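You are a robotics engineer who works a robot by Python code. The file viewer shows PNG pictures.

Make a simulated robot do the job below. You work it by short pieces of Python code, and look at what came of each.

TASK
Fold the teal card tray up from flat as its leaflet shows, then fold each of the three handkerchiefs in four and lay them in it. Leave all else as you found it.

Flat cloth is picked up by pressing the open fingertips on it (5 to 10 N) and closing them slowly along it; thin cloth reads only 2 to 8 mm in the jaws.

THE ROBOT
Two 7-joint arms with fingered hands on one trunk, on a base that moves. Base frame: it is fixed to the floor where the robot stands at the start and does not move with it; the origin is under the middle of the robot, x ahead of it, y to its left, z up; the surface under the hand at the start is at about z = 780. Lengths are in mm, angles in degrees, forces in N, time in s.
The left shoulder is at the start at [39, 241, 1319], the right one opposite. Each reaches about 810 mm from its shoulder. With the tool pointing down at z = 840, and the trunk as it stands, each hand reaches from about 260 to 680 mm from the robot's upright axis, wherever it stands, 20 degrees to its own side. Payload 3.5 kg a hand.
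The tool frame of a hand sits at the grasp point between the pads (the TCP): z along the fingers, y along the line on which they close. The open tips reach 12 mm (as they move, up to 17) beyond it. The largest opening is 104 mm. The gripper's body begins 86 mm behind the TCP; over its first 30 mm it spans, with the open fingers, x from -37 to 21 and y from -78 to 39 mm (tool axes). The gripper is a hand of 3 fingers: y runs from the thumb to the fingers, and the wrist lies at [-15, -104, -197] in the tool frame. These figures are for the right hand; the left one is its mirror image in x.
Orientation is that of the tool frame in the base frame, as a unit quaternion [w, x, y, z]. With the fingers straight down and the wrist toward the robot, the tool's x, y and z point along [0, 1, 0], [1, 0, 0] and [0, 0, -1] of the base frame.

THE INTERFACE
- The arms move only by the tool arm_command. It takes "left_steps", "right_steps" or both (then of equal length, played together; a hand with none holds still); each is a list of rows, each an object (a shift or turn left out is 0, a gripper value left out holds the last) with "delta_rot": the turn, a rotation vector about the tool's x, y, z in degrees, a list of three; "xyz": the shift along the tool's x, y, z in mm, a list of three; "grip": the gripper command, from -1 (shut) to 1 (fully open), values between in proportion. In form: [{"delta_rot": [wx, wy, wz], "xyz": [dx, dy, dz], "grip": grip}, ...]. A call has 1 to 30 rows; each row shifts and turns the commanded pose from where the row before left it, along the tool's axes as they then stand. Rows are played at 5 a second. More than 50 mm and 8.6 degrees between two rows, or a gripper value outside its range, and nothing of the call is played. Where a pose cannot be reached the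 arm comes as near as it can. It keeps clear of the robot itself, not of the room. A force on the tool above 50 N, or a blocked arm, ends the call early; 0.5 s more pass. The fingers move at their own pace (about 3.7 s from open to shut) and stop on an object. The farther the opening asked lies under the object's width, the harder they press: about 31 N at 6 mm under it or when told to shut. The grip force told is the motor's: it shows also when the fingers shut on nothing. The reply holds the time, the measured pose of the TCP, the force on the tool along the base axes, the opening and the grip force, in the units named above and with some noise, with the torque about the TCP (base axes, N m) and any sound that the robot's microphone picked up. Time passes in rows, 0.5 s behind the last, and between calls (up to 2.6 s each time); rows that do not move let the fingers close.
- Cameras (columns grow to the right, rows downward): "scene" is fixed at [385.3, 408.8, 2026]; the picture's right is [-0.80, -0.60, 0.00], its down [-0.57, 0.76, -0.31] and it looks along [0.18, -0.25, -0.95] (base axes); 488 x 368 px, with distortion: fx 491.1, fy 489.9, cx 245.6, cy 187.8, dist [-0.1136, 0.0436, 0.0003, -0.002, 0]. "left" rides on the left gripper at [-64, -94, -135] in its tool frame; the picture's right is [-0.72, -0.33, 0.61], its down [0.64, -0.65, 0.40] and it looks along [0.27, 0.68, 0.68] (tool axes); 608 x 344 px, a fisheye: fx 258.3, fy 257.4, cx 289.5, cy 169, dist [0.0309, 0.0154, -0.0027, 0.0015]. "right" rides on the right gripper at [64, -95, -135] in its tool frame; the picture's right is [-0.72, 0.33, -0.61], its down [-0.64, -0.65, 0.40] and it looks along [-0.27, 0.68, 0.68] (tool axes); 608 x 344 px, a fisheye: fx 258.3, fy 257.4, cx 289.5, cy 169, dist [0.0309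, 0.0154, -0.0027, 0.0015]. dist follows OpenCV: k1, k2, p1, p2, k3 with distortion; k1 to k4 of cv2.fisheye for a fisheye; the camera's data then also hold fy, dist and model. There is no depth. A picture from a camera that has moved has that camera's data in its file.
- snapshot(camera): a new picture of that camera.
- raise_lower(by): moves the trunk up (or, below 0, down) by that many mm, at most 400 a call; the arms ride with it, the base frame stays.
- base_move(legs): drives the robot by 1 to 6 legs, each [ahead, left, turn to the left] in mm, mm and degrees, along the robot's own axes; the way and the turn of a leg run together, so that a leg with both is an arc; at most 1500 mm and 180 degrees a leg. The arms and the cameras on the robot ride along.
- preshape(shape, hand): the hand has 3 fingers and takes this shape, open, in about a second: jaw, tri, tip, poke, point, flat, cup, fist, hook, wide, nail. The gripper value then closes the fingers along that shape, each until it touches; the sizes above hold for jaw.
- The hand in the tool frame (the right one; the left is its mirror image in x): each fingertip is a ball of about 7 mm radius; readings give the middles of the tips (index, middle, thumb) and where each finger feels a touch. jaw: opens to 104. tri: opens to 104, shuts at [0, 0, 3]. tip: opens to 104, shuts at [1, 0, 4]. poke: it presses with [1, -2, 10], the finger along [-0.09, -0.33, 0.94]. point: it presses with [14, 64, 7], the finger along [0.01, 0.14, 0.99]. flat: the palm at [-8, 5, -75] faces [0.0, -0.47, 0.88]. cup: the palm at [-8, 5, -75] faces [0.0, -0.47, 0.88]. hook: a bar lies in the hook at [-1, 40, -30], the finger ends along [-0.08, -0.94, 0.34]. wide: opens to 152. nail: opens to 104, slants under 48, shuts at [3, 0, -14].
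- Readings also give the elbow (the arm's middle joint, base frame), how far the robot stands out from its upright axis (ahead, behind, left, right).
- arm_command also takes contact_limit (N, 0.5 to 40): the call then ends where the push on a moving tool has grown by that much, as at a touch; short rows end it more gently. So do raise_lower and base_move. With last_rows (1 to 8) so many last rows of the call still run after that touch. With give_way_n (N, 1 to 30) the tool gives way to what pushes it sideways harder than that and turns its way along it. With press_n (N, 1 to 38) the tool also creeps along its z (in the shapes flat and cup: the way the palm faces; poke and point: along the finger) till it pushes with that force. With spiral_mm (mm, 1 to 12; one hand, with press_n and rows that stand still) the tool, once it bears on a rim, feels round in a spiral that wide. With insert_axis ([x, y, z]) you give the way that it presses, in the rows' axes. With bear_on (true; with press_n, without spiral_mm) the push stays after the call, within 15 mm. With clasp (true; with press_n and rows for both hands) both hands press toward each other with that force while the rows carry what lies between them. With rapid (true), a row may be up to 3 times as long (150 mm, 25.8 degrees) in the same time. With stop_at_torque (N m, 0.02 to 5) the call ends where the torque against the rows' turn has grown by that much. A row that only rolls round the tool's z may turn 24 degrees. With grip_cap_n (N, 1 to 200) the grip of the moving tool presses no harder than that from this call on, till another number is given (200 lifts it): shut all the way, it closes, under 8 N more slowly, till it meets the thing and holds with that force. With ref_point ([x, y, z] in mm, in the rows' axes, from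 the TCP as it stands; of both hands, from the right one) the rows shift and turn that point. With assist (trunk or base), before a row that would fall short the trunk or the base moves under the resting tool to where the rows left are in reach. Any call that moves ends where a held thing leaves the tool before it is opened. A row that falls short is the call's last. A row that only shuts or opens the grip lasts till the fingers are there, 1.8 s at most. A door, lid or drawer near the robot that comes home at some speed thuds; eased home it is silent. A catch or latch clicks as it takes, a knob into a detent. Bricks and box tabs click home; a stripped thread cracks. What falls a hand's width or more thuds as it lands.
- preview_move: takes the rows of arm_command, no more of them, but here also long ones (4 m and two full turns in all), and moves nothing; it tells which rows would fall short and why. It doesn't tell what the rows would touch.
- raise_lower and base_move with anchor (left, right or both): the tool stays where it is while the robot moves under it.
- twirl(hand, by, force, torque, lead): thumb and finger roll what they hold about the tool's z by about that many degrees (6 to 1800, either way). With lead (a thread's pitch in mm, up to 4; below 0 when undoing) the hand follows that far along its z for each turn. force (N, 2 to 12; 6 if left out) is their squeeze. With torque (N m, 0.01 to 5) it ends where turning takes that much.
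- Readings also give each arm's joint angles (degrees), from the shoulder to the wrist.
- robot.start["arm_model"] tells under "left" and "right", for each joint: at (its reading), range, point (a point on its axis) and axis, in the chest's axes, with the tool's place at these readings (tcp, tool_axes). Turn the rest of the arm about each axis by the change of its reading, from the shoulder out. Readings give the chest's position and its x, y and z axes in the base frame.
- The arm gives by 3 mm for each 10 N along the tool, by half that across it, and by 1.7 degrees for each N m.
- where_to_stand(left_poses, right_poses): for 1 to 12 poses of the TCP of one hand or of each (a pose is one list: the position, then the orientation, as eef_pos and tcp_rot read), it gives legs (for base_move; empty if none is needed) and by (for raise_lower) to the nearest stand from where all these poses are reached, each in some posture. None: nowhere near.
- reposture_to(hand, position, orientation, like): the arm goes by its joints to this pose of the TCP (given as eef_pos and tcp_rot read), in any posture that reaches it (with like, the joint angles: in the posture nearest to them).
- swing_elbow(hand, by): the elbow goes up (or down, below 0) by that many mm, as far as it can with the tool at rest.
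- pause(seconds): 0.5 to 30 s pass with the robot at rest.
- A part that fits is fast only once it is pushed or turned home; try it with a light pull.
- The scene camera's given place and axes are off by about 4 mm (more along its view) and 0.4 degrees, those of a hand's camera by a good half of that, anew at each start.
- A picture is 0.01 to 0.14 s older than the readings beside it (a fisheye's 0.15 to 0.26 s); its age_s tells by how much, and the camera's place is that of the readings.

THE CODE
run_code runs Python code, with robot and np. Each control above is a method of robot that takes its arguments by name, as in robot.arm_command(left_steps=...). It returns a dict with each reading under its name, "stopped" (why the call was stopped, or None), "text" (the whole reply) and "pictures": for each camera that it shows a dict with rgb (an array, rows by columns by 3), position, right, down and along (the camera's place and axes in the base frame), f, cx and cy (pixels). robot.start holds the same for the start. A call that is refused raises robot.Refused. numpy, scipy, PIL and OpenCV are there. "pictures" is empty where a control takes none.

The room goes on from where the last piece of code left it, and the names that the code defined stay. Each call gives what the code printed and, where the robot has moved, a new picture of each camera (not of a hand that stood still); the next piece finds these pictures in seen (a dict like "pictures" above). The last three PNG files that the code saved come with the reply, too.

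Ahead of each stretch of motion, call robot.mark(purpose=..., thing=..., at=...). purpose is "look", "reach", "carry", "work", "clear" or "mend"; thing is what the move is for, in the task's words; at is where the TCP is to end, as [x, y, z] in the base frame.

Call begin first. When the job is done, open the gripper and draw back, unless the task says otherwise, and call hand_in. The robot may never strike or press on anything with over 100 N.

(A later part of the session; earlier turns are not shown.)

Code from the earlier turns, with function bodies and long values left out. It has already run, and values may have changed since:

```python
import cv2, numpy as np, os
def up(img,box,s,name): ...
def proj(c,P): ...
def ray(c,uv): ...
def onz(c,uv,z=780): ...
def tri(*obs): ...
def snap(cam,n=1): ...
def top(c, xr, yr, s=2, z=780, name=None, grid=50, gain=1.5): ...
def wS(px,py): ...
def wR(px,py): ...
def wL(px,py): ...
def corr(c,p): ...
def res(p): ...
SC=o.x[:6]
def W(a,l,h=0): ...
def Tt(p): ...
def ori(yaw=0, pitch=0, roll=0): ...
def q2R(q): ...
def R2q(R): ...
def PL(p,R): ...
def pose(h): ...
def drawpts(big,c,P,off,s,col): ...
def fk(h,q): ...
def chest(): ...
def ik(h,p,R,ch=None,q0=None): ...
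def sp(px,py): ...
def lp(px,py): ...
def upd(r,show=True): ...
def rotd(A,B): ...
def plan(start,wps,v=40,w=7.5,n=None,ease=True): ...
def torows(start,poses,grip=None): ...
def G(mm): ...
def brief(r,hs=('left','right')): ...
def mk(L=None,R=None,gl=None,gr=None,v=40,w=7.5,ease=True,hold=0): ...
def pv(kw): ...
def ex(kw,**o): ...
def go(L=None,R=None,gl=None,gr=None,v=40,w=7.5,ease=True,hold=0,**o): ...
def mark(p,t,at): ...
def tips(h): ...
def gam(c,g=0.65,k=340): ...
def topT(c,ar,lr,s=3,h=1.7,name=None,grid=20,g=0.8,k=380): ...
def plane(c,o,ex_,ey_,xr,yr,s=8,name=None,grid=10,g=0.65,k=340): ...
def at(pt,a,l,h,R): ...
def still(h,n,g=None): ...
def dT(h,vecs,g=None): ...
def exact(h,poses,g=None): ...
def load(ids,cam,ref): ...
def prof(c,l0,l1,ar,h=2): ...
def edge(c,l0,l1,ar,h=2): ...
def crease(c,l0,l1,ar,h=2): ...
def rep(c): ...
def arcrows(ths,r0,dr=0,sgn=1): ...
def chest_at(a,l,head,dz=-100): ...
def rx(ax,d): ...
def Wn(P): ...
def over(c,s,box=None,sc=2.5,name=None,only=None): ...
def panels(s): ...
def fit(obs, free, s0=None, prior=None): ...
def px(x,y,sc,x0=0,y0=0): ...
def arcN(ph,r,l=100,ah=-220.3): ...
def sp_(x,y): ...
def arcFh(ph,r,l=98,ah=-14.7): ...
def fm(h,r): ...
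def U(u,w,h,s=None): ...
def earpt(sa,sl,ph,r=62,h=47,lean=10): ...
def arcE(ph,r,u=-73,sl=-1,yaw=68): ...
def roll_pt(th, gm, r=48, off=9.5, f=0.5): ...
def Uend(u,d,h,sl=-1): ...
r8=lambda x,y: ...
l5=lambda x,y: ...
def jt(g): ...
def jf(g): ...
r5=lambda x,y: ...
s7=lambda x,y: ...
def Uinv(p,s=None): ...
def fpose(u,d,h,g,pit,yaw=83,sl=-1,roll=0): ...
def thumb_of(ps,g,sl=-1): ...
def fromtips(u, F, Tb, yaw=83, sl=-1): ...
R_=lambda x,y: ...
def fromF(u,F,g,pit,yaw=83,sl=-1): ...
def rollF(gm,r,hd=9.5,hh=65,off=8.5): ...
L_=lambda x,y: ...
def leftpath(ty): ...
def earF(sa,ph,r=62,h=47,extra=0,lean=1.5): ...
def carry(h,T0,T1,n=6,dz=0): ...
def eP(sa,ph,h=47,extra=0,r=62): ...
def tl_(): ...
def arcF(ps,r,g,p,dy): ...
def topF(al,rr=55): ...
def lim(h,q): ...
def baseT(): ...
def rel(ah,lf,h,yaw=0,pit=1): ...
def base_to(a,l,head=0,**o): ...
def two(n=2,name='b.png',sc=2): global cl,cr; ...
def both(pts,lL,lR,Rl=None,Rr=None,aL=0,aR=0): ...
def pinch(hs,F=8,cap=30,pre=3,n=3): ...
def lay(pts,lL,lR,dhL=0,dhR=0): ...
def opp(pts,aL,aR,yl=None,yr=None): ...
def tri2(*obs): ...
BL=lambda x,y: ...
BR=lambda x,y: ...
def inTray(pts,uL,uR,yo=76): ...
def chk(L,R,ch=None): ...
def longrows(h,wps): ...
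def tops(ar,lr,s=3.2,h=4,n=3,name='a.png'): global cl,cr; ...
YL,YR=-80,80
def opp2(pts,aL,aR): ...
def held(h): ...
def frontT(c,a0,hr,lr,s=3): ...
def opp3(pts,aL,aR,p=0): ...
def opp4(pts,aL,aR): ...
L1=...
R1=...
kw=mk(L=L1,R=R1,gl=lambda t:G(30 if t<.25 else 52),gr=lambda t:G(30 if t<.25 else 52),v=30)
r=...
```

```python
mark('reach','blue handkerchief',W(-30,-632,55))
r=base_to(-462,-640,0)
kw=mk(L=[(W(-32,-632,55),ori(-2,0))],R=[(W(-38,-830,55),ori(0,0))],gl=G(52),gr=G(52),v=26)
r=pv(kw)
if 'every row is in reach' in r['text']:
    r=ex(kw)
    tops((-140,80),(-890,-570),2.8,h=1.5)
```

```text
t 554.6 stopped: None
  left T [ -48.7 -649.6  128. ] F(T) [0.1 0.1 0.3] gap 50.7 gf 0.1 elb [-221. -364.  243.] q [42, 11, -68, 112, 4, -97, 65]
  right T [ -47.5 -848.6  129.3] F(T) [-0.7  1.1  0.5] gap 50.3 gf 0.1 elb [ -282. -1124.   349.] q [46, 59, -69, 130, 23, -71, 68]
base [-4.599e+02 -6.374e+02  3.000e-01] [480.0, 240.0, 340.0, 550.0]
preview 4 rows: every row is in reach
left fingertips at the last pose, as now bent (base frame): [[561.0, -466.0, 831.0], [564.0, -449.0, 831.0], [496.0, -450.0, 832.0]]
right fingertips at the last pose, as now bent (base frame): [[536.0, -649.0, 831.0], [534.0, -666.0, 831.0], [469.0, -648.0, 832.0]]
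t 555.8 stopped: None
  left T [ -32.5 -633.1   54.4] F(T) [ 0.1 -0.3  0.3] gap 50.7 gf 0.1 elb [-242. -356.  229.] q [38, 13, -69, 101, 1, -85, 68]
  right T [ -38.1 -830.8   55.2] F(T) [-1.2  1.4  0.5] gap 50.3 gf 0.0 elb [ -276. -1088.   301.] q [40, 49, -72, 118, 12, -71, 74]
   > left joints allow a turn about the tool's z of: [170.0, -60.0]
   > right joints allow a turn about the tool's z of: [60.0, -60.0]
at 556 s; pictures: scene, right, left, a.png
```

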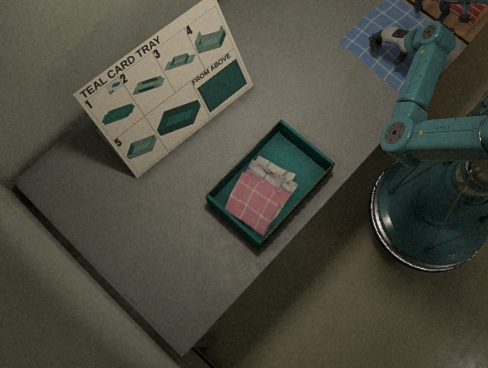

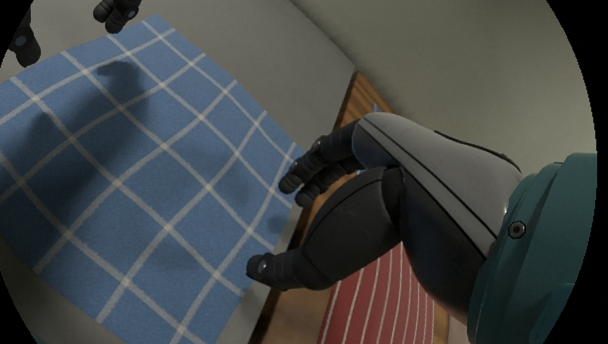

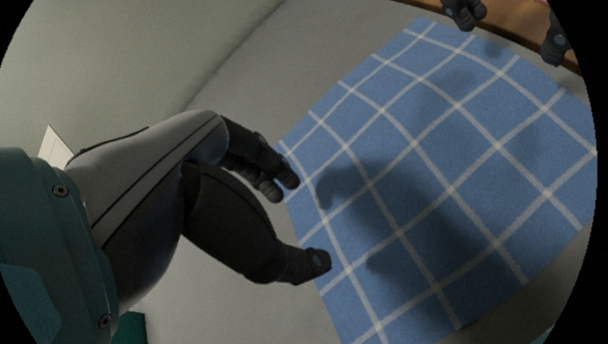

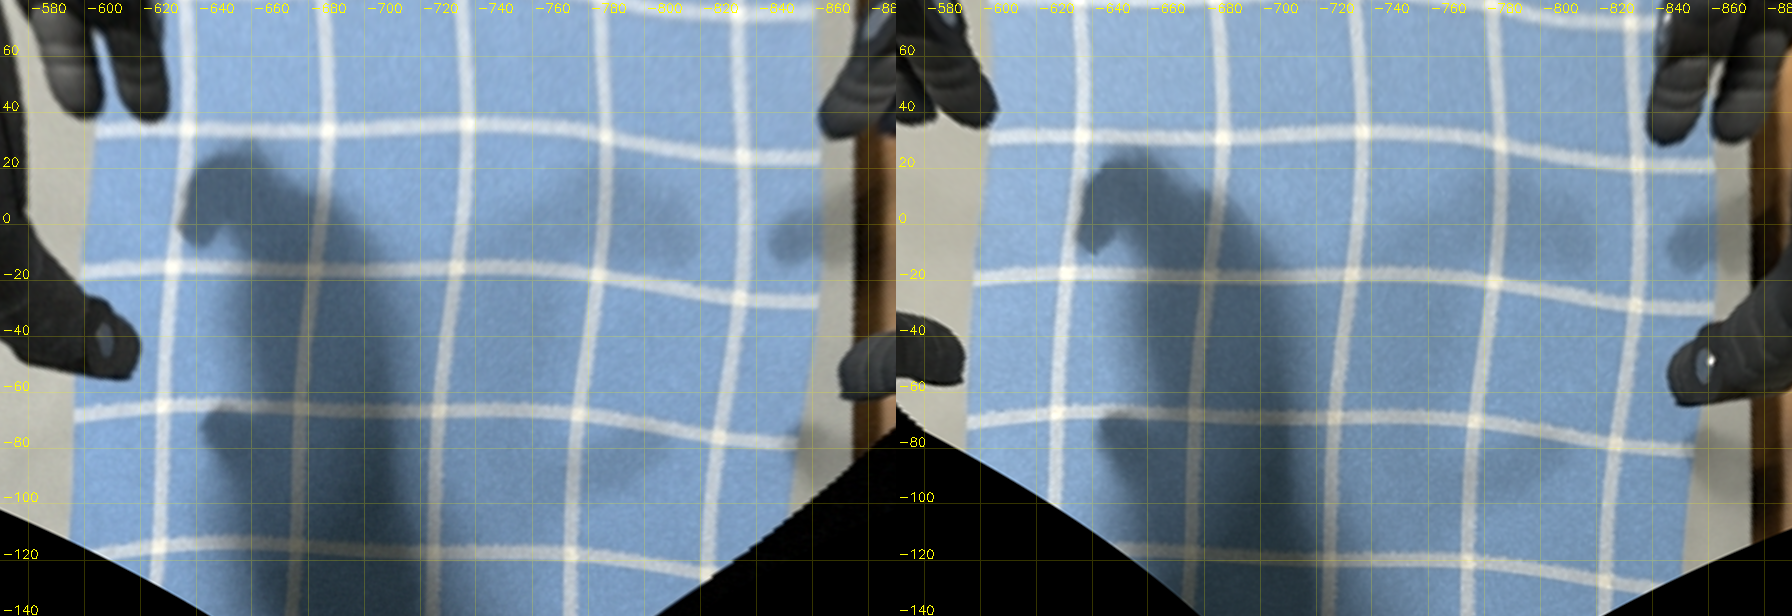

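```python
mark('reach','blue handkerchief',W(-16,-633,16))
r=go(L=[(W(-16,-633,34),ori(-2,-0.5)),(W(-16,-633,16),ori(-2,-0.5))],R=[(W(-27,-832,34),ori(-4,-0.5)),(W(-27,-832,16),ori(-4,-0.5))],gl=G(52),gr=G(52),v=20)
assert not r['stopped']
r=pinch(['left','right'],F=8);print(held('left'),held('right'))
if min(held('left')[0],held('right')[0])>7:
    mark('work','blue handkerchief',W(-60,-600,155))
    r=go(L=[(W(-18,-632,55),ori(-2,1)),(W(-35,-620,125),ori(-2,2)),(W(-62,-600,155),ori(-2,2))],R=[(W(-26,-830,55),ori(-2,1)),(W(-37,-818,125),ori(1,2)),(W(-62,-798,155),ori(2,2))],v=24);print(held('left'),held('right'))
    robot.snapshot(camera='left')
two(2)
```

```text
t 557.1 stopped: None
  left T [ -15.7 -633.    16.4] F(T) [ 0.  -0.3  0.5] gap 50.7 gf 0.1 elb [-240. -363.  228.] q [38, 12, -70, 91, 1, -77, 68]
  right T [ -27.4 -832.3   15.3] F(T) [-1.   0.7  0.6] gap 50.3 gf 0.1 elb [ -271. -1072.   286.] q [39, 45, -73, 109, 9, -68, 78]
   > left joints allow a turn about the tool's z of: [130.0, -60.0]
   > right joints allow a turn about the tool's z of: [120.0, -60.0]
t 560.9 stopped: None
  left T [ -16.1 -634.7   12.4] F(T) [-0.5 -1.5  6.6] gap 0.0 gf 30.1 elb [-242. -365.  227.] q [38, 12, -70, 90, 0, -76, 69]
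  right T [ -27.1 -830.4   11.9] F(T) [-0.9  2.4  7.3] gap 0.0 gf 29.8 elb [ -272. -1070.   284.] q [38, 44, -73, 108, 8, -67, 78]
   > left_mean force: [0.27, -0.24, 7.07]
   > left_touch: [-, -, [-2.5, -11.5, 13.0]]
   > right_mean force: [-1.0, 1.23, 7.18]
   > left joints allow a turn about the tool's z of: [130.0, -60.0]
   > right joints allow a turn about the tool's z of: [80.0, -60.0]
left [[-6.7, 1.9, 3.9], [12.7, -0.7, 2.7], [0.0, -8.2, 4.2]]
right [[7.1, 1.6, 3.5], [-11.2, -0.9, 3.4], [-0.4, -10.1, 4.3]]
(8.8, 30.1) (10.4, 29.8)
t 563.0 stopped: None
  left T [ -61.  -599.4  152.1] F(T) [ 0.2 -4.1  0.2] gap 0.0 gf 29.9 elb [-230. -327.  245.] q [41, 18, -65, 123, 6, -104, 66]
  right T [ -61.6 -798.4  151.2] F(T) [-1.3  4.5 -1. ] gap 0.0 gf 29.8 elb [ -249. -1083.   319.] q [48, 47, -69, 134, 19, -89, 74]
   > left joints allow a turn about the tool's z of: [250.0, -10.0]
   > right joints allow a turn about the tool's z of: [30.0, -250.0]
(8.8, 29.9) (9.3, 29.8)
at 563 s; pictures: scene, right, left, b.png
```

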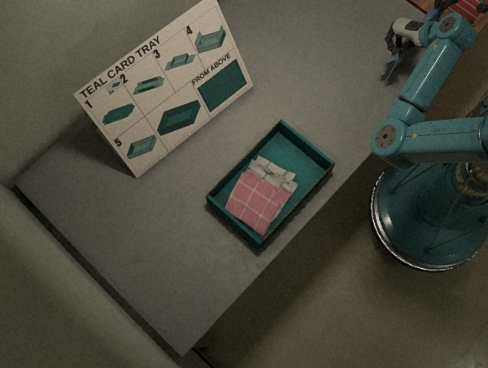

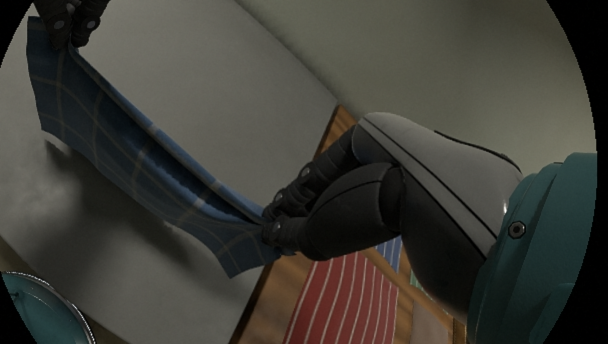

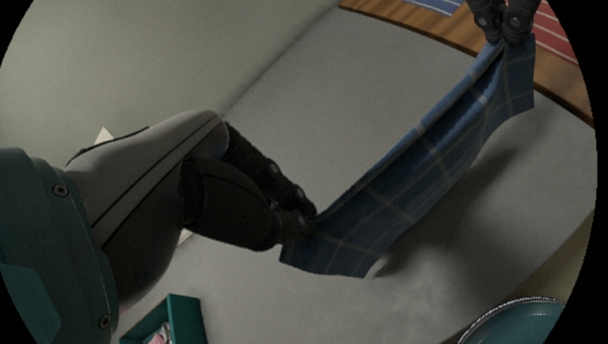

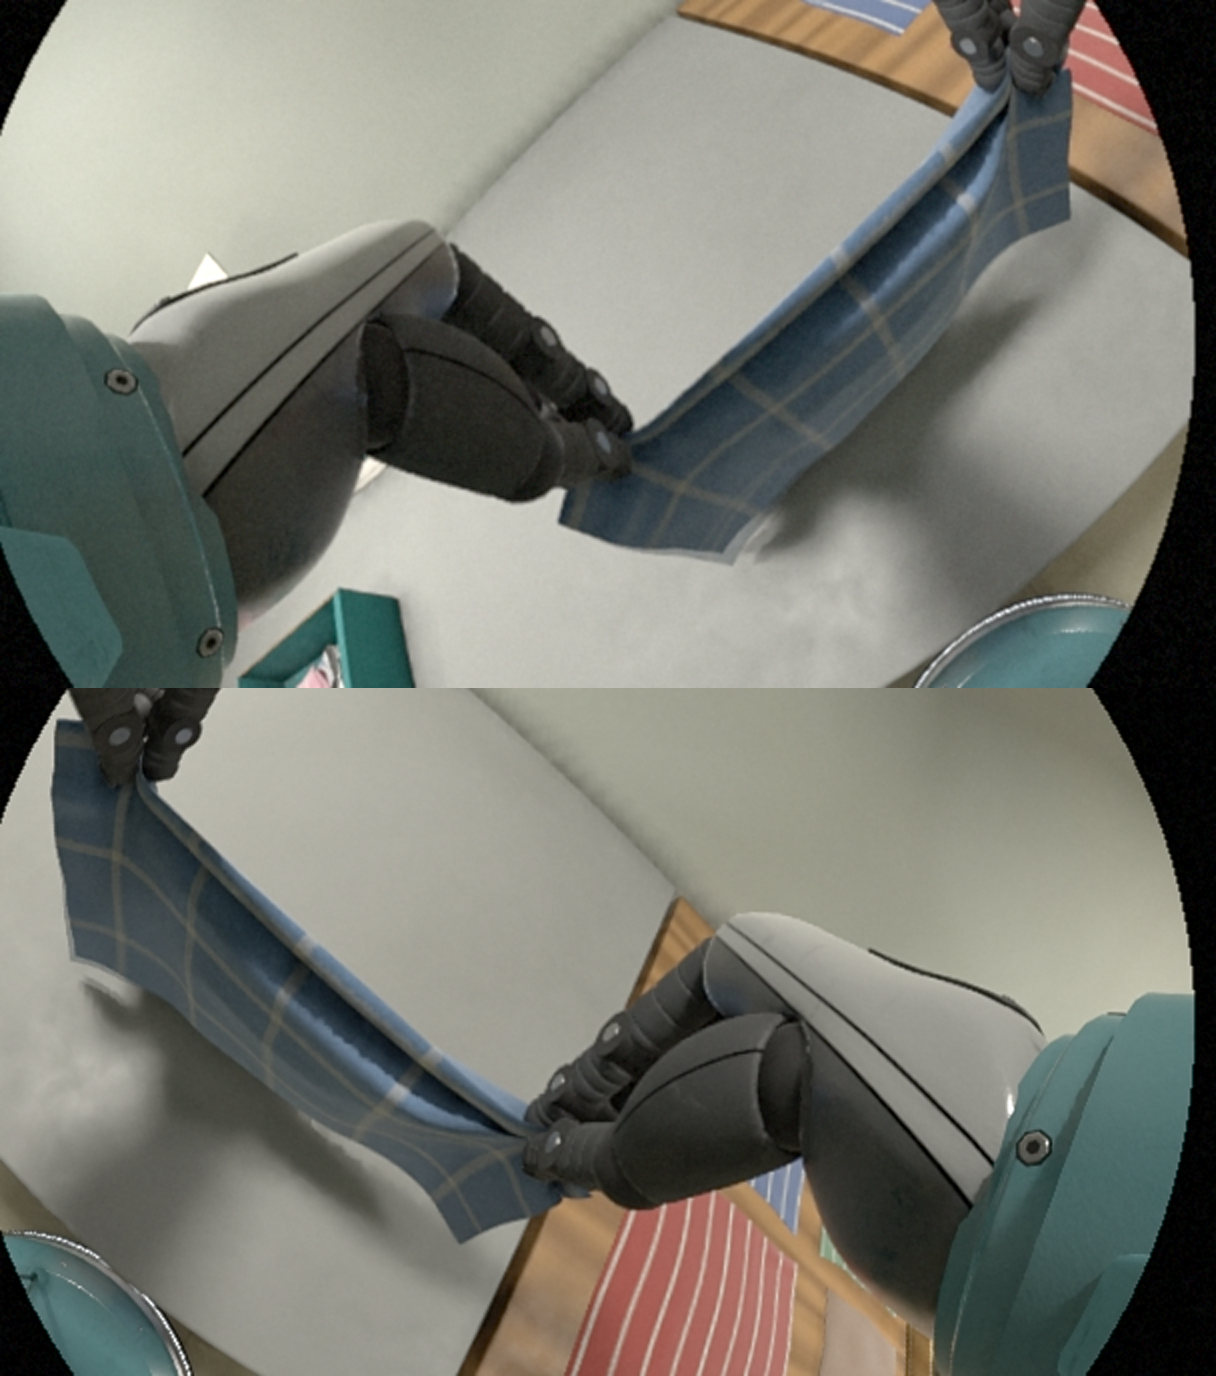

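```python
mark('work','blue handkerchief',W(-171,-340,152))
r=base_to(-568,-378,0)
pts=[(-205,125,5),(-230,90,6),(-234,58,6),(-205,42,4),(-120,36,0),(-30,30,-8),(4,22,-12)]
kw=mk(L=[(W(a,-337,h),ori(-2,p)) for a,h,p in pts],R=[(W(a,-533,h),ori(2,p)) for a,h,p in pts],v=26)
r=pv(kw)
if 'every row is in reach' in r['text']:
    mark('work','blue handkerchief',W(4,-337,22))
    r=ex(kw);print(held('left'),held('right'))
    tops((-160,60),(-600,-280),2.8,h=5)
```

```text
t 565.8 stopped: None
  left T [-168.3 -334.8  151.8] F(T) [-0.1 -3.7  0.1] gap 0.0 gf 30.3 elb [-334.  -62.  245.] q [41, 18, -65, 123, 6, -104, 66]
  right T [-169.7 -533.5  151.6] F(T) [-0.9  4.6  0.1] gap 0.0 gf 29.8 elb [-359. -817.  319.] q [48, 47, -69, 134, 19, -89, 74]
base [-5.666e+02 -3.712e+02 -3.000e-01] [440.0, 240.0, 380.0, 510.0]
preview 16 rows: every row is in reach
left fingertips at the last pose, as now bent (base frame): [[598.0, -173.0, 797.0], [598.0, -154.0, 799.0], [590.0, -164.0, 800.0]]
right fingertips at the last pose, as now bent (base frame): [[579.0, -354.0, 798.0], [575.0, -371.0, 799.0], [568.0, -360.0, 800.0]]
t 569.8 stopped: None
  left T [   4.1 -337.3   21.7] F(T) [-0.5 -1.4 -0.2] gap 0.0 gf 30.1 elb [-274. -154.  298.] q [56, 1, -62, 49, 27, -63, 45]
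  right T [   3.8 -532.5   21.8] F(T) [-0.8  2.4  0.3] gap 0.0 gf 30.2 elb [-279. -702.  313.] q [59, 22, -73, 63, 41, -58, 44]
   > left joints allow a turn about the tool's z of: [50.0, -30.0]
   > right joints allow a turn about the tool's z of: [60.0, -50.0]
(7.7, 30.1) (10.7, 30.2)
at 570 s; pictures: scene, right, left, a.png
```

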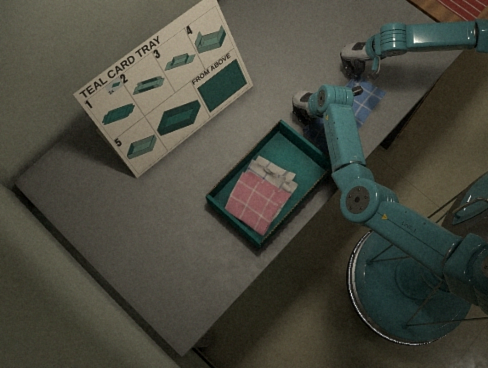

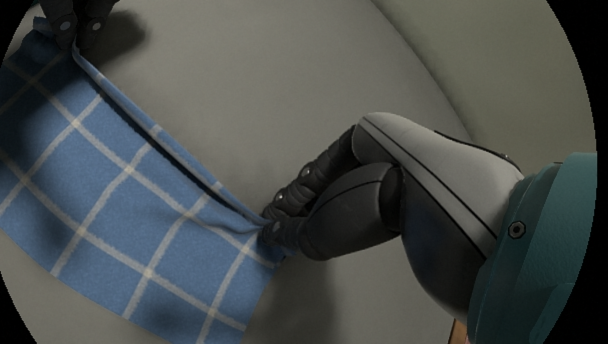

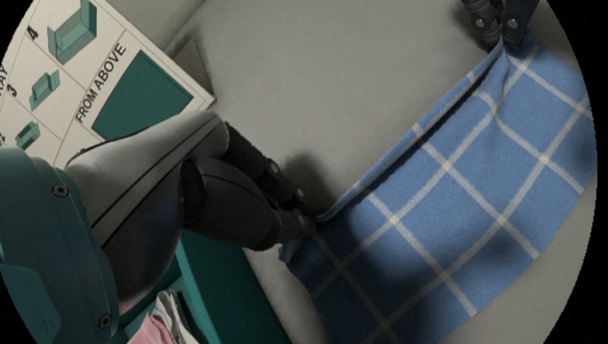

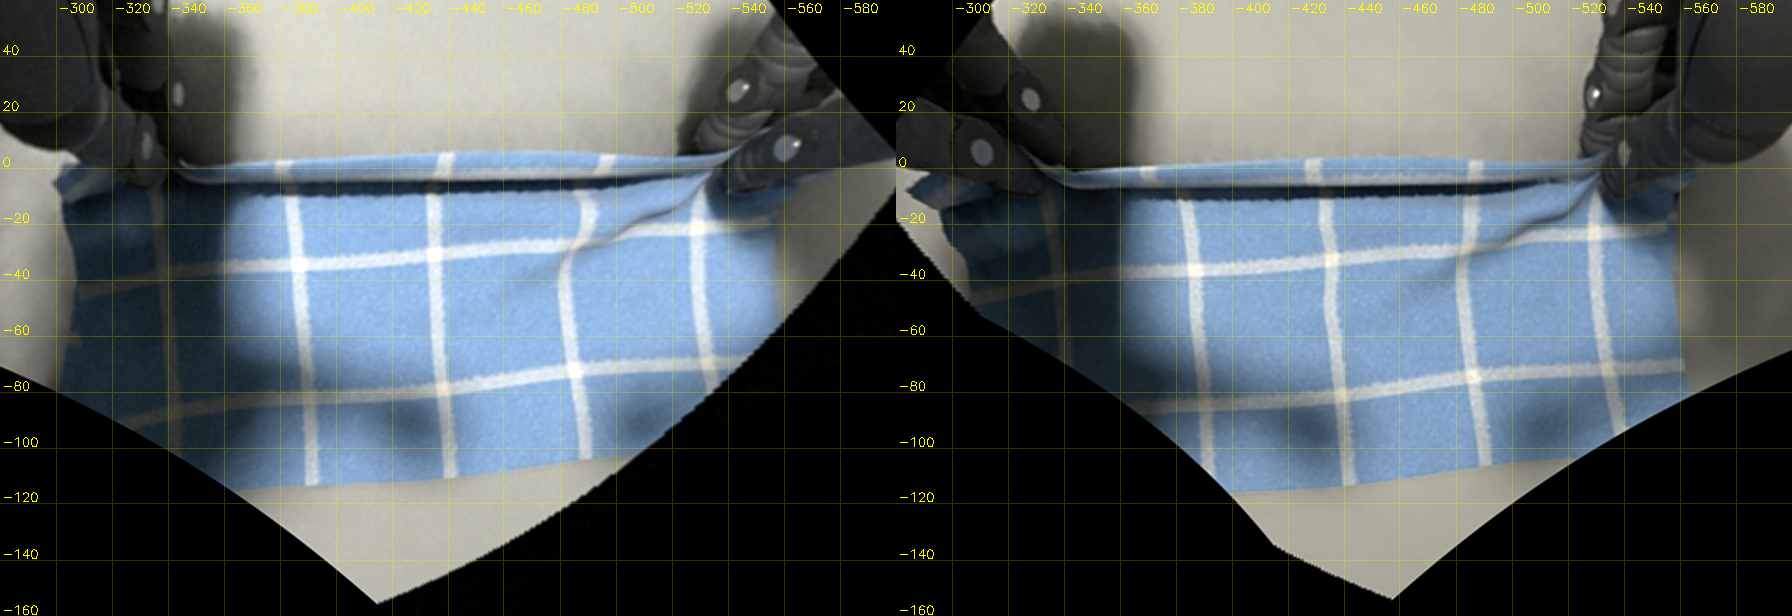

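```python
mark('clear','blue handkerchief',W(30,-338,60))
r=ex({h+'_steps':[dict(xyz=[0,0,0],grip=G(24))] for h in('left','right')})
L1=[(W(26,-337,25),ori(-2,-10)),(W(30,-342,60),ori(-8,-7)),(W(10,-380,88),ori(-42,-2)),(W(-14,-433,80),ori(-76,0))]
R1=[(W(26,-533,25),ori(2,-10)),(W(30,-530,60),ori(8,-7)),(W(-55,-500,88),ori(44,-2)),(W(-96,-433,80),ori(78,0))]
kw=mk(L=L1,R=R1,gl=lambda t:G(24 if t<.25 else 46),gr=lambda t:G(24 if t<.25 else 46),v=28)
r=pv(kw)
if 'every row is in reach' in r['text']:
    mark('reach','blue handkerchief',W(-14,-433,80))
    r=ex(kw)
    r=base_to(-447,-322,0,anchor='both')
    tops((-150,50),(-580,-280),3.0,h=6)
    two(2)
```

```text
t 571.1 stopped: None
  left T [   4.  -336.7   21.4] F(T) [-0.4 -0.3 -0.1] gap 26.7 gf 0.0 elb [-274. -154.  297.] q [56, 1, -62, 49, 27, -63, 45]
  right T [   3.7 -532.9   21.6] F(T) [-0.7  1.2  0.3] gap 24.4 gf 0.0 elb [-279. -702.  313.] q [59, 22, -73, 64, 41, -58, 44]
   > left_mean force: [-0.46, -0.6, 0.07]
   > right_mean force: [-0.54, 1.5, 0.31]
   > left joints allow a turn about the tool's z of: [50.0, -30.0]
   > right joints allow a turn about the tool's z of: [60.0, -50.0]
preview 13 rows: every row is in reach
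left fingertips at the last pose, as now bent (base frame): [[566.0, -279.0, 856.0], [583.0, -277.0, 856.0], [567.0, -240.0, 857.0]]
right fingertips at the last pose, as now bent (base frame): [[490.0, -231.0, 857.0], [506.0, -236.0, 857.0], [483.0, -270.0, 858.0]]
t 574.2 stopped: None
  left T [ -14.5 -433.2   80. ] F(T) [ 0.1 -0.1  0.2] gap 46.0 gf 0.0 elb [-252. -176.  335.] q [64, -3, -64, 40, 77, -54, -48]
  right T [ -95.3 -432.7   80.1] F(T) [-0.5  0.7  0.8] gap 44.2 gf 0.0 elb [-283. -743.  335.] q [63, 31, -80, 85, 82, -48, -33]
   > left joints allow a turn about the tool's z of: [10.0, -60.0]
   > right joints allow a turn about the tool's z of: [140.0, -80.0]
t 577.4 stopped: None
  left T [ -16.4 -434.3   80.2] F(T) [-0.1 -0.2 -0.3] gap 46.0 gf 0.0 elb [-162.  -85.  288.] q [55, 5, -73, 78, 56, -56, -13]
  right T [ -96.8 -434.6   80.3] F(T) [-0.7  0.7 -0.2] gap 44.2 gf 0.0 elb [-231. -780.  343.] q [55, 51, -83, 116, 67, -44, -16]
base [-4.506e+02 -3.283e+02  1.000e-01] [480.0, 240.0, 310.0, 520.0]
at 577 s; pictures: scene, right, left, a.png, b.png
```

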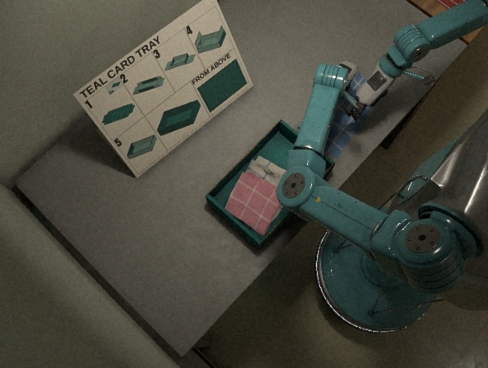

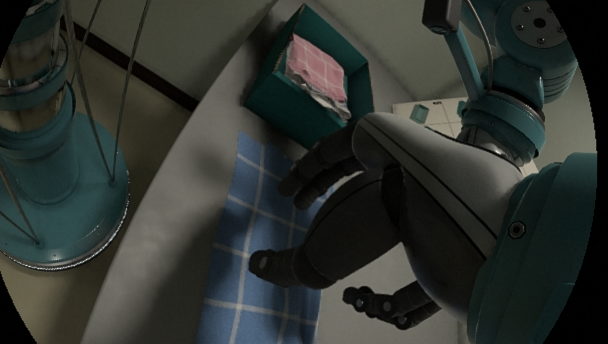

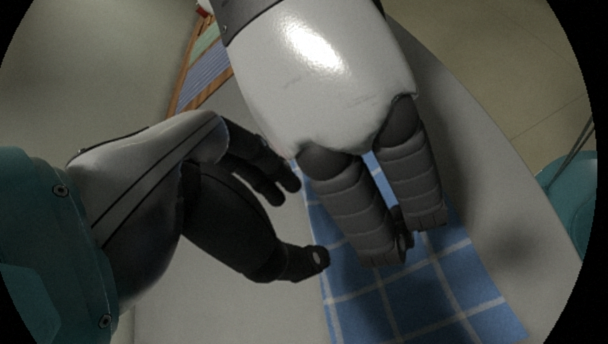

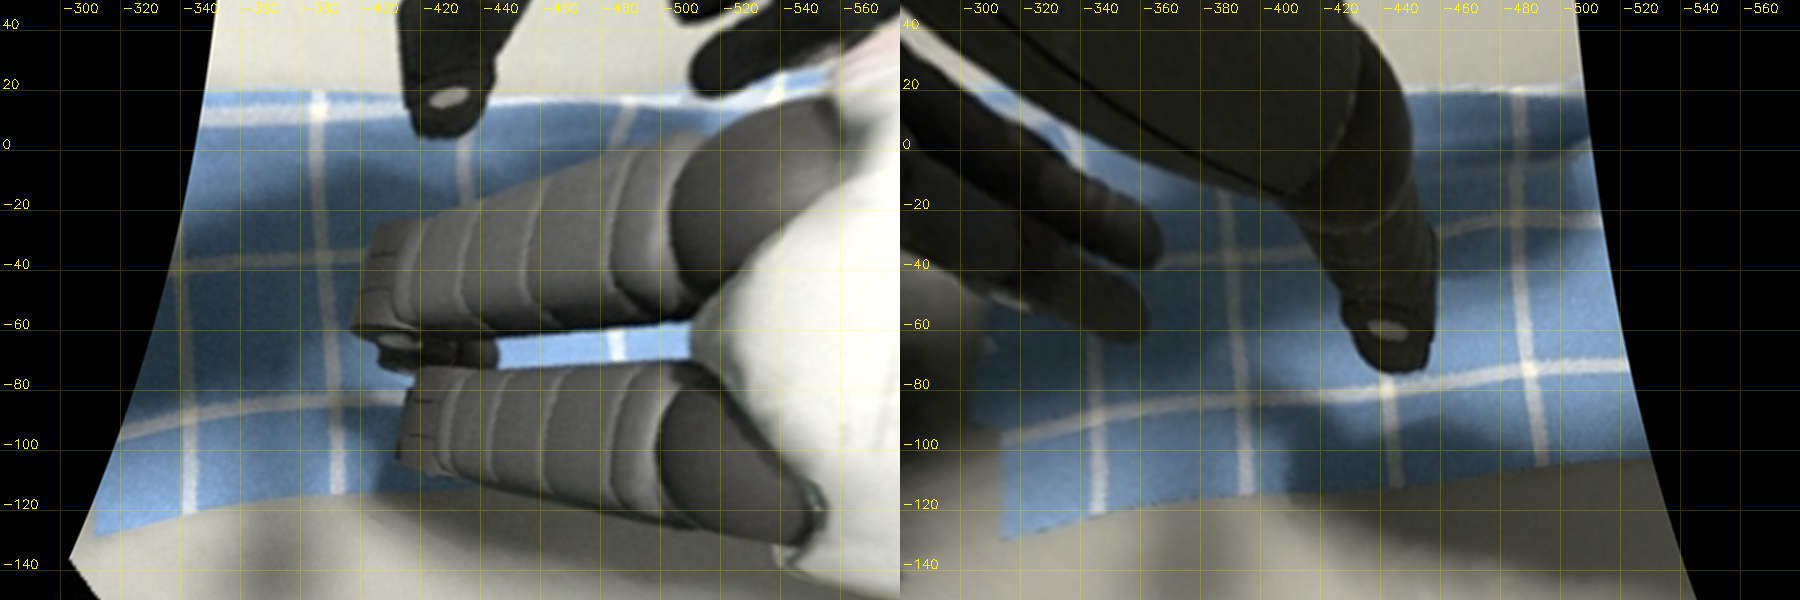

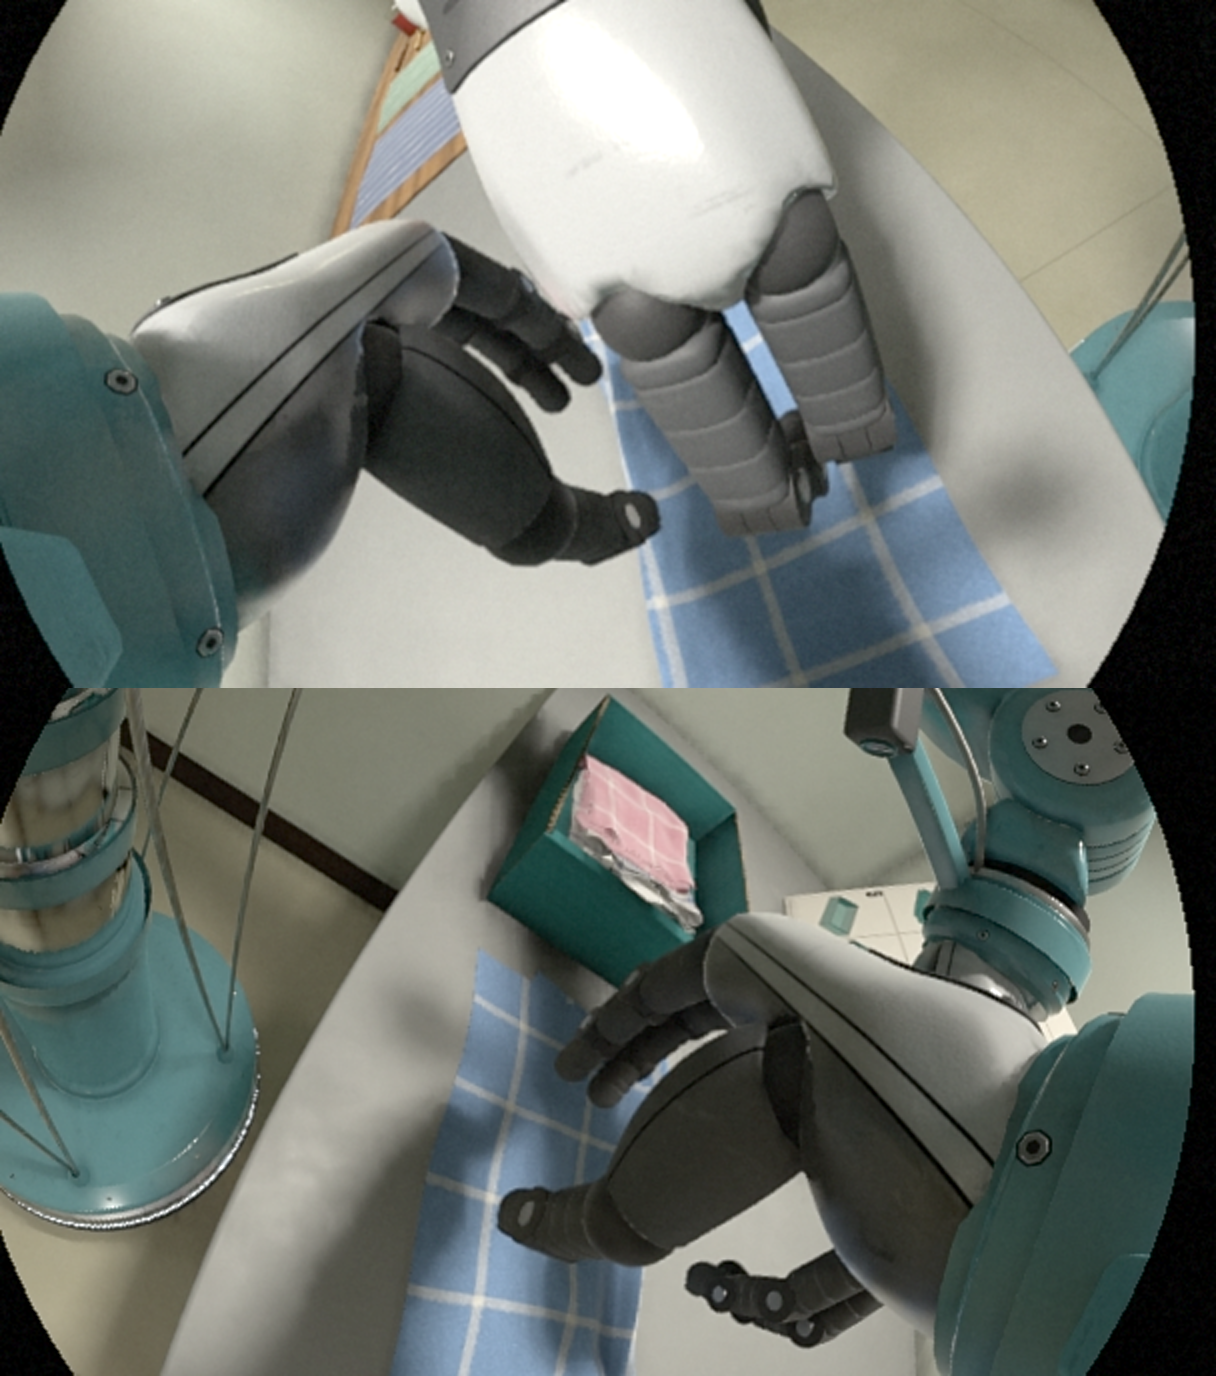

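```python
allp=[(-438,17),(-425,80),(-385,150),(-340,150),(-300,134),(-266,124),(-215,108),(-172,88),(-142,70),(-132,52),(-131,36)]
d=opp3(allp,-5,-81)
r2=robot.preview_move(left_steps=longrows('left',d['L']),right_steps=longrows('right',d['R']));print(r2['text'][:500])
if 'every row is in reach' in r2['text']:
    mark('reach','blue handkerchief',W(-4,-436,17))
    r=go(L=[(W(-4,-436,45),ori(YL,0)),(W(-4,-436,17),ori(YL,0))],R=[(W(-80,-440,45),ori(YR,0)),(W(-80,-440,17),ori(YR,0))],gl=G(46),gr=G(46),v=22)
    assert not r['stopped']
    r=pinch(['left','right'],F=8);print(held('left'),held('right'))
    if min(held('left')[0],held('right')[0])>7:
        mark('work','blue handkerchief',W(-9,-365,152))
        r=go(**opp3([(-437,60),(-418,125),(-365,152)],-8,-83),v=24);print(held('left'),held('right'))
        robot.snapshot(camera='left')
    two(2)
```

```text
every row is in reach
left fingertips at the last pose, as now bent (base frame): [[608.0, 10.0, 812.0], [625.0, 11.0, 812.0], [610.0, 71.0, 813.0]]
right fingertips at the last pose, as now bent (base frame): [[540.0, 79.0, 812.0], [557.0, 74.0, 812.0], [529.0, 19.0, 813.0]]
t 578.8 stopped: None
  left T [  -4.  -435.4   16.7] F(T) [-0.2 -0.1  0.7] gap 46.0 gf 0.0 elb [-173. -114.  277.] q [52, -1, -73, 60, 63, -48, -31]
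  right T [ -79.8 -439.5   17.3] F(T) [-1.3  1.   0.7] gap 44.2 gf 0.0 elb [-227. -761.  320.] q [52, 46, -85, 102, 72, -37, -30]
   > left joints allow a turn about the tool's z of: [30.0, -70.0]
   > right joints allow a turn about the tool's z of: [140.0, -90.0]
t 582.6 stopped: None
  left T [  -4.1 -436.7   13.1] F(T) [-1.6  0.7  9. ] gap 0.0 gf 30.4 elb [-175. -117.  276.] q [52, -1, -73, 58, 63, -47, -32]
  right T [ -78.  -438.8   13.2] F(T) [2.2 1.4 7.4] gap 0.0 gf 30.2 elb [-228. -759.  317.] q [51, 45, -85, 101, 73, -36, -31]
   > left_mean force: [-0.86, -0.68, 7.39]
   > right_mean force: [0.67, 0.53, 7.25]
   > left joints allow a turn about the tool's z of: [30.0, -70.0]
   > right joints allow a turn about the tool's z of: [140.0, -90.0]
left [[-6.7, 3.9, 3.8], [9.1, 3.5, 4.4], [-2.1, -10.9, 3.8]]
right [[6.1, 4.0, 4.0], [-10.9, 4.2, 3.9], [-1.1, -10.4, 3.0]]
(14.6, 30.4) (14.5, 30.2)
t 584.9 stopped: None
  left T [  -8.7 -364.6  148.3] F(T) [-2.8 -0.7  0. ] gap 0.0 gf 29.5 elb [-155.  -21.  309.] q [58, 17, -66, 92, 65, -65, -17]
  right T [ -84.6 -365.1  148.2] F(T) [ 1.7  1.7 -0.9] gap 0.0 gf 29.9 elb [-180. -734.  350.] q [64, 39, -80, 118, 67, -55, -5]
   > left joints allow a turn about the tool's z of: [90.0, -70.0]
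   > right joints allow a turn about the tool's z of: [90.0, -80.0]
(14.6, 29.5) (13.1, 29.9)
at 585 s; pictures: scene, right, left, b.png
```

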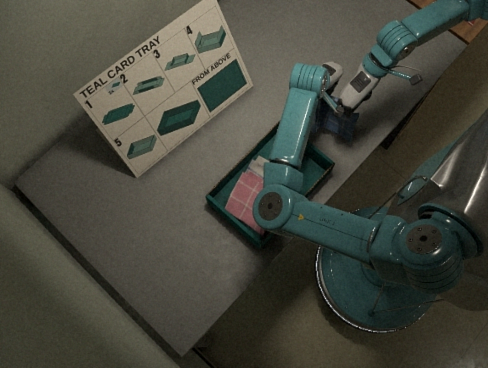

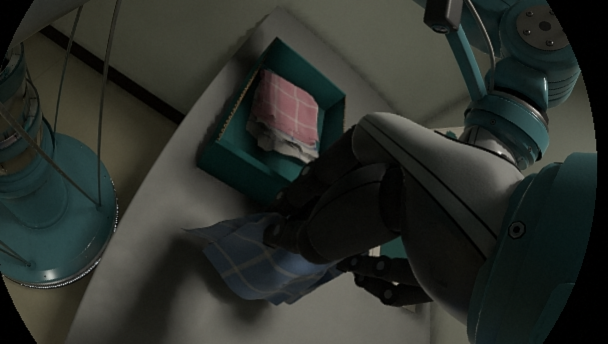

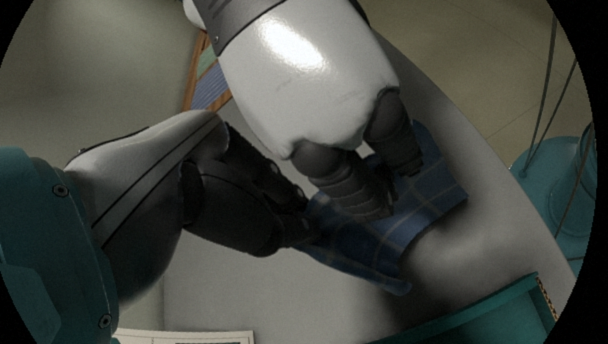

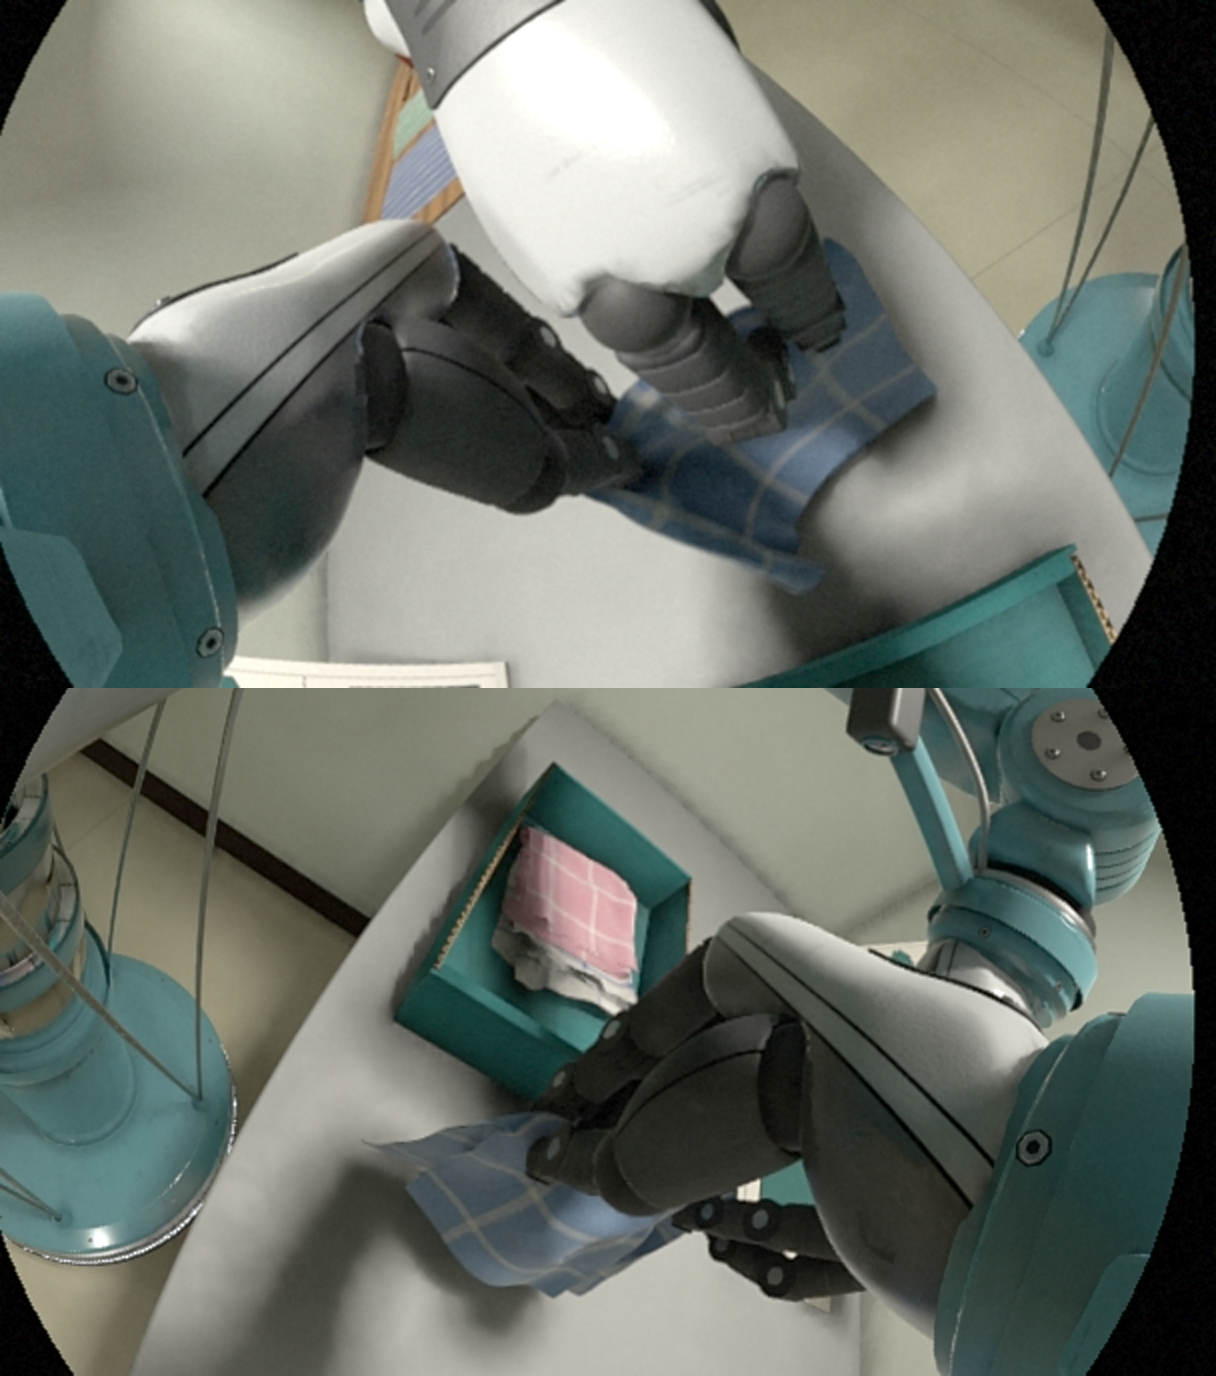

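```python
import inspect
two(2)
topT(corr(snap('scene',8),SC),(-220,120),(-480,60),s=2,h=15,name='a.png')
```

```text
at 585 s; pictures: b.png, a.png
```

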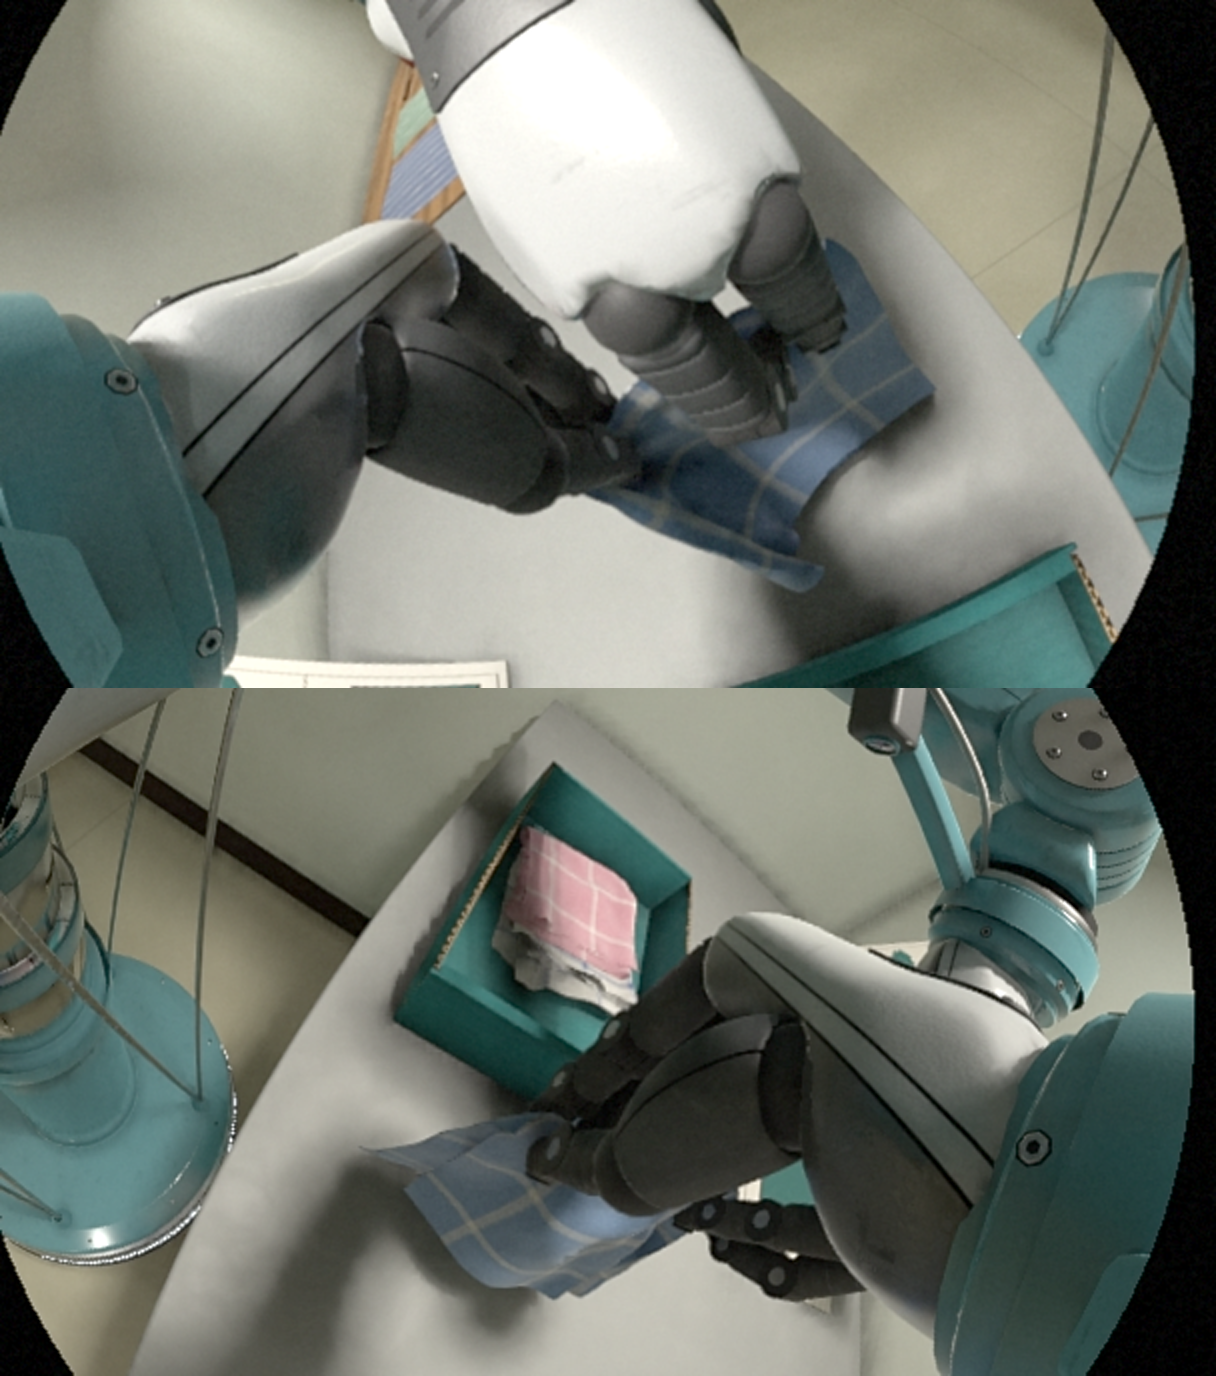

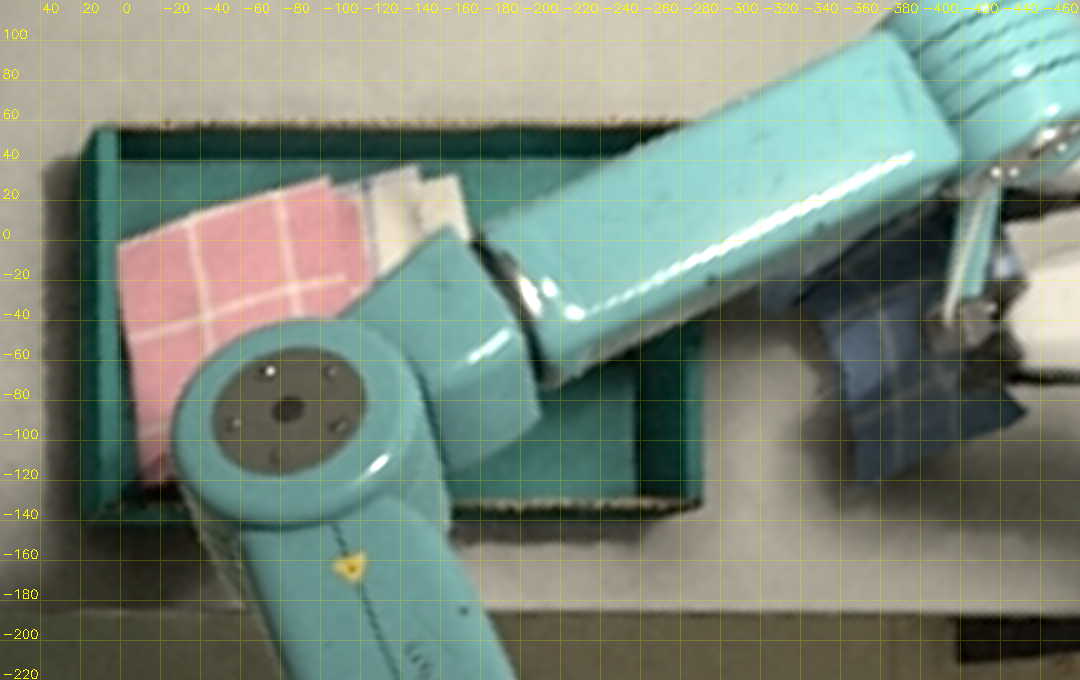

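```python
aL,aR=-6,-80
kw=mk(**opp3([(-310,138),(-266,124),(-215,108),(-172,88),(-142,70),(-132,52),(-131,36)],aL,aR),v=18)
r=pv(kw)
print(held('left'),held('right'))
```

```text
preview 17 rows: every row is in reach
left fingertips at the last pose, as now bent (base frame): [[606.0, 37.0, 813.0], [622.0, 38.0, 813.0], [610.0, 52.0, 813.0]]
right fingertips at the last pose, as now bent (base frame): [[531.0, 53.0, 811.0], [548.0, 49.0, 811.0], [535.0, 39.0, 812.0]]
(14.6, 29.5) (13.1, 29.9)
at 585 s; pictures: scene
```

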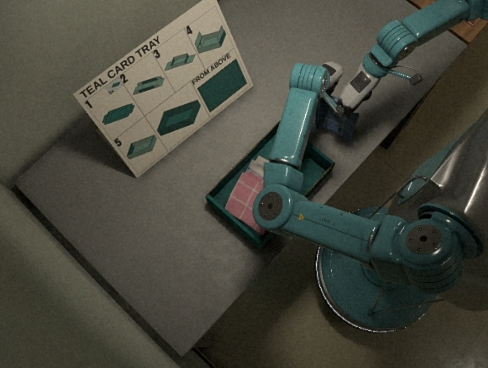

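```python
mark('carry','blue handkerchief',W(-43,-131,36))
r=ex(kw)
print(held('left'),held('right'))
two(2)
topT(corr(snap('scene',8),SC),(-180,100),(-330,60),s=3,h=15,name='a.png')
```

```text
t 589.2 stopped: None
  left T [  -4.7 -130.2   36.7] F(T) [-2.7 -0.7  0.5] gap 0.0 gf 29.9 elb [-244.  108.  302.] q [43, 44, -58, 86, 87, -56, -58]
  right T [ -80.7 -131.6   34.7] F(T) [2.1 1.  0. ] gap 0.0 gf 30.0 elb [-168. -497.  290.] q [56, -8, -88, 67, 54, -45, -5]
   > left joints allow a turn about the tool's z of: [130.0, -70.0]
   > right joints allow a turn about the tool's z of: [50.0, -40.0]
(14.6, 29.9) (13.1, 30.0)
at 589 s; pictures: scene, right, left, b.png, a.png
```

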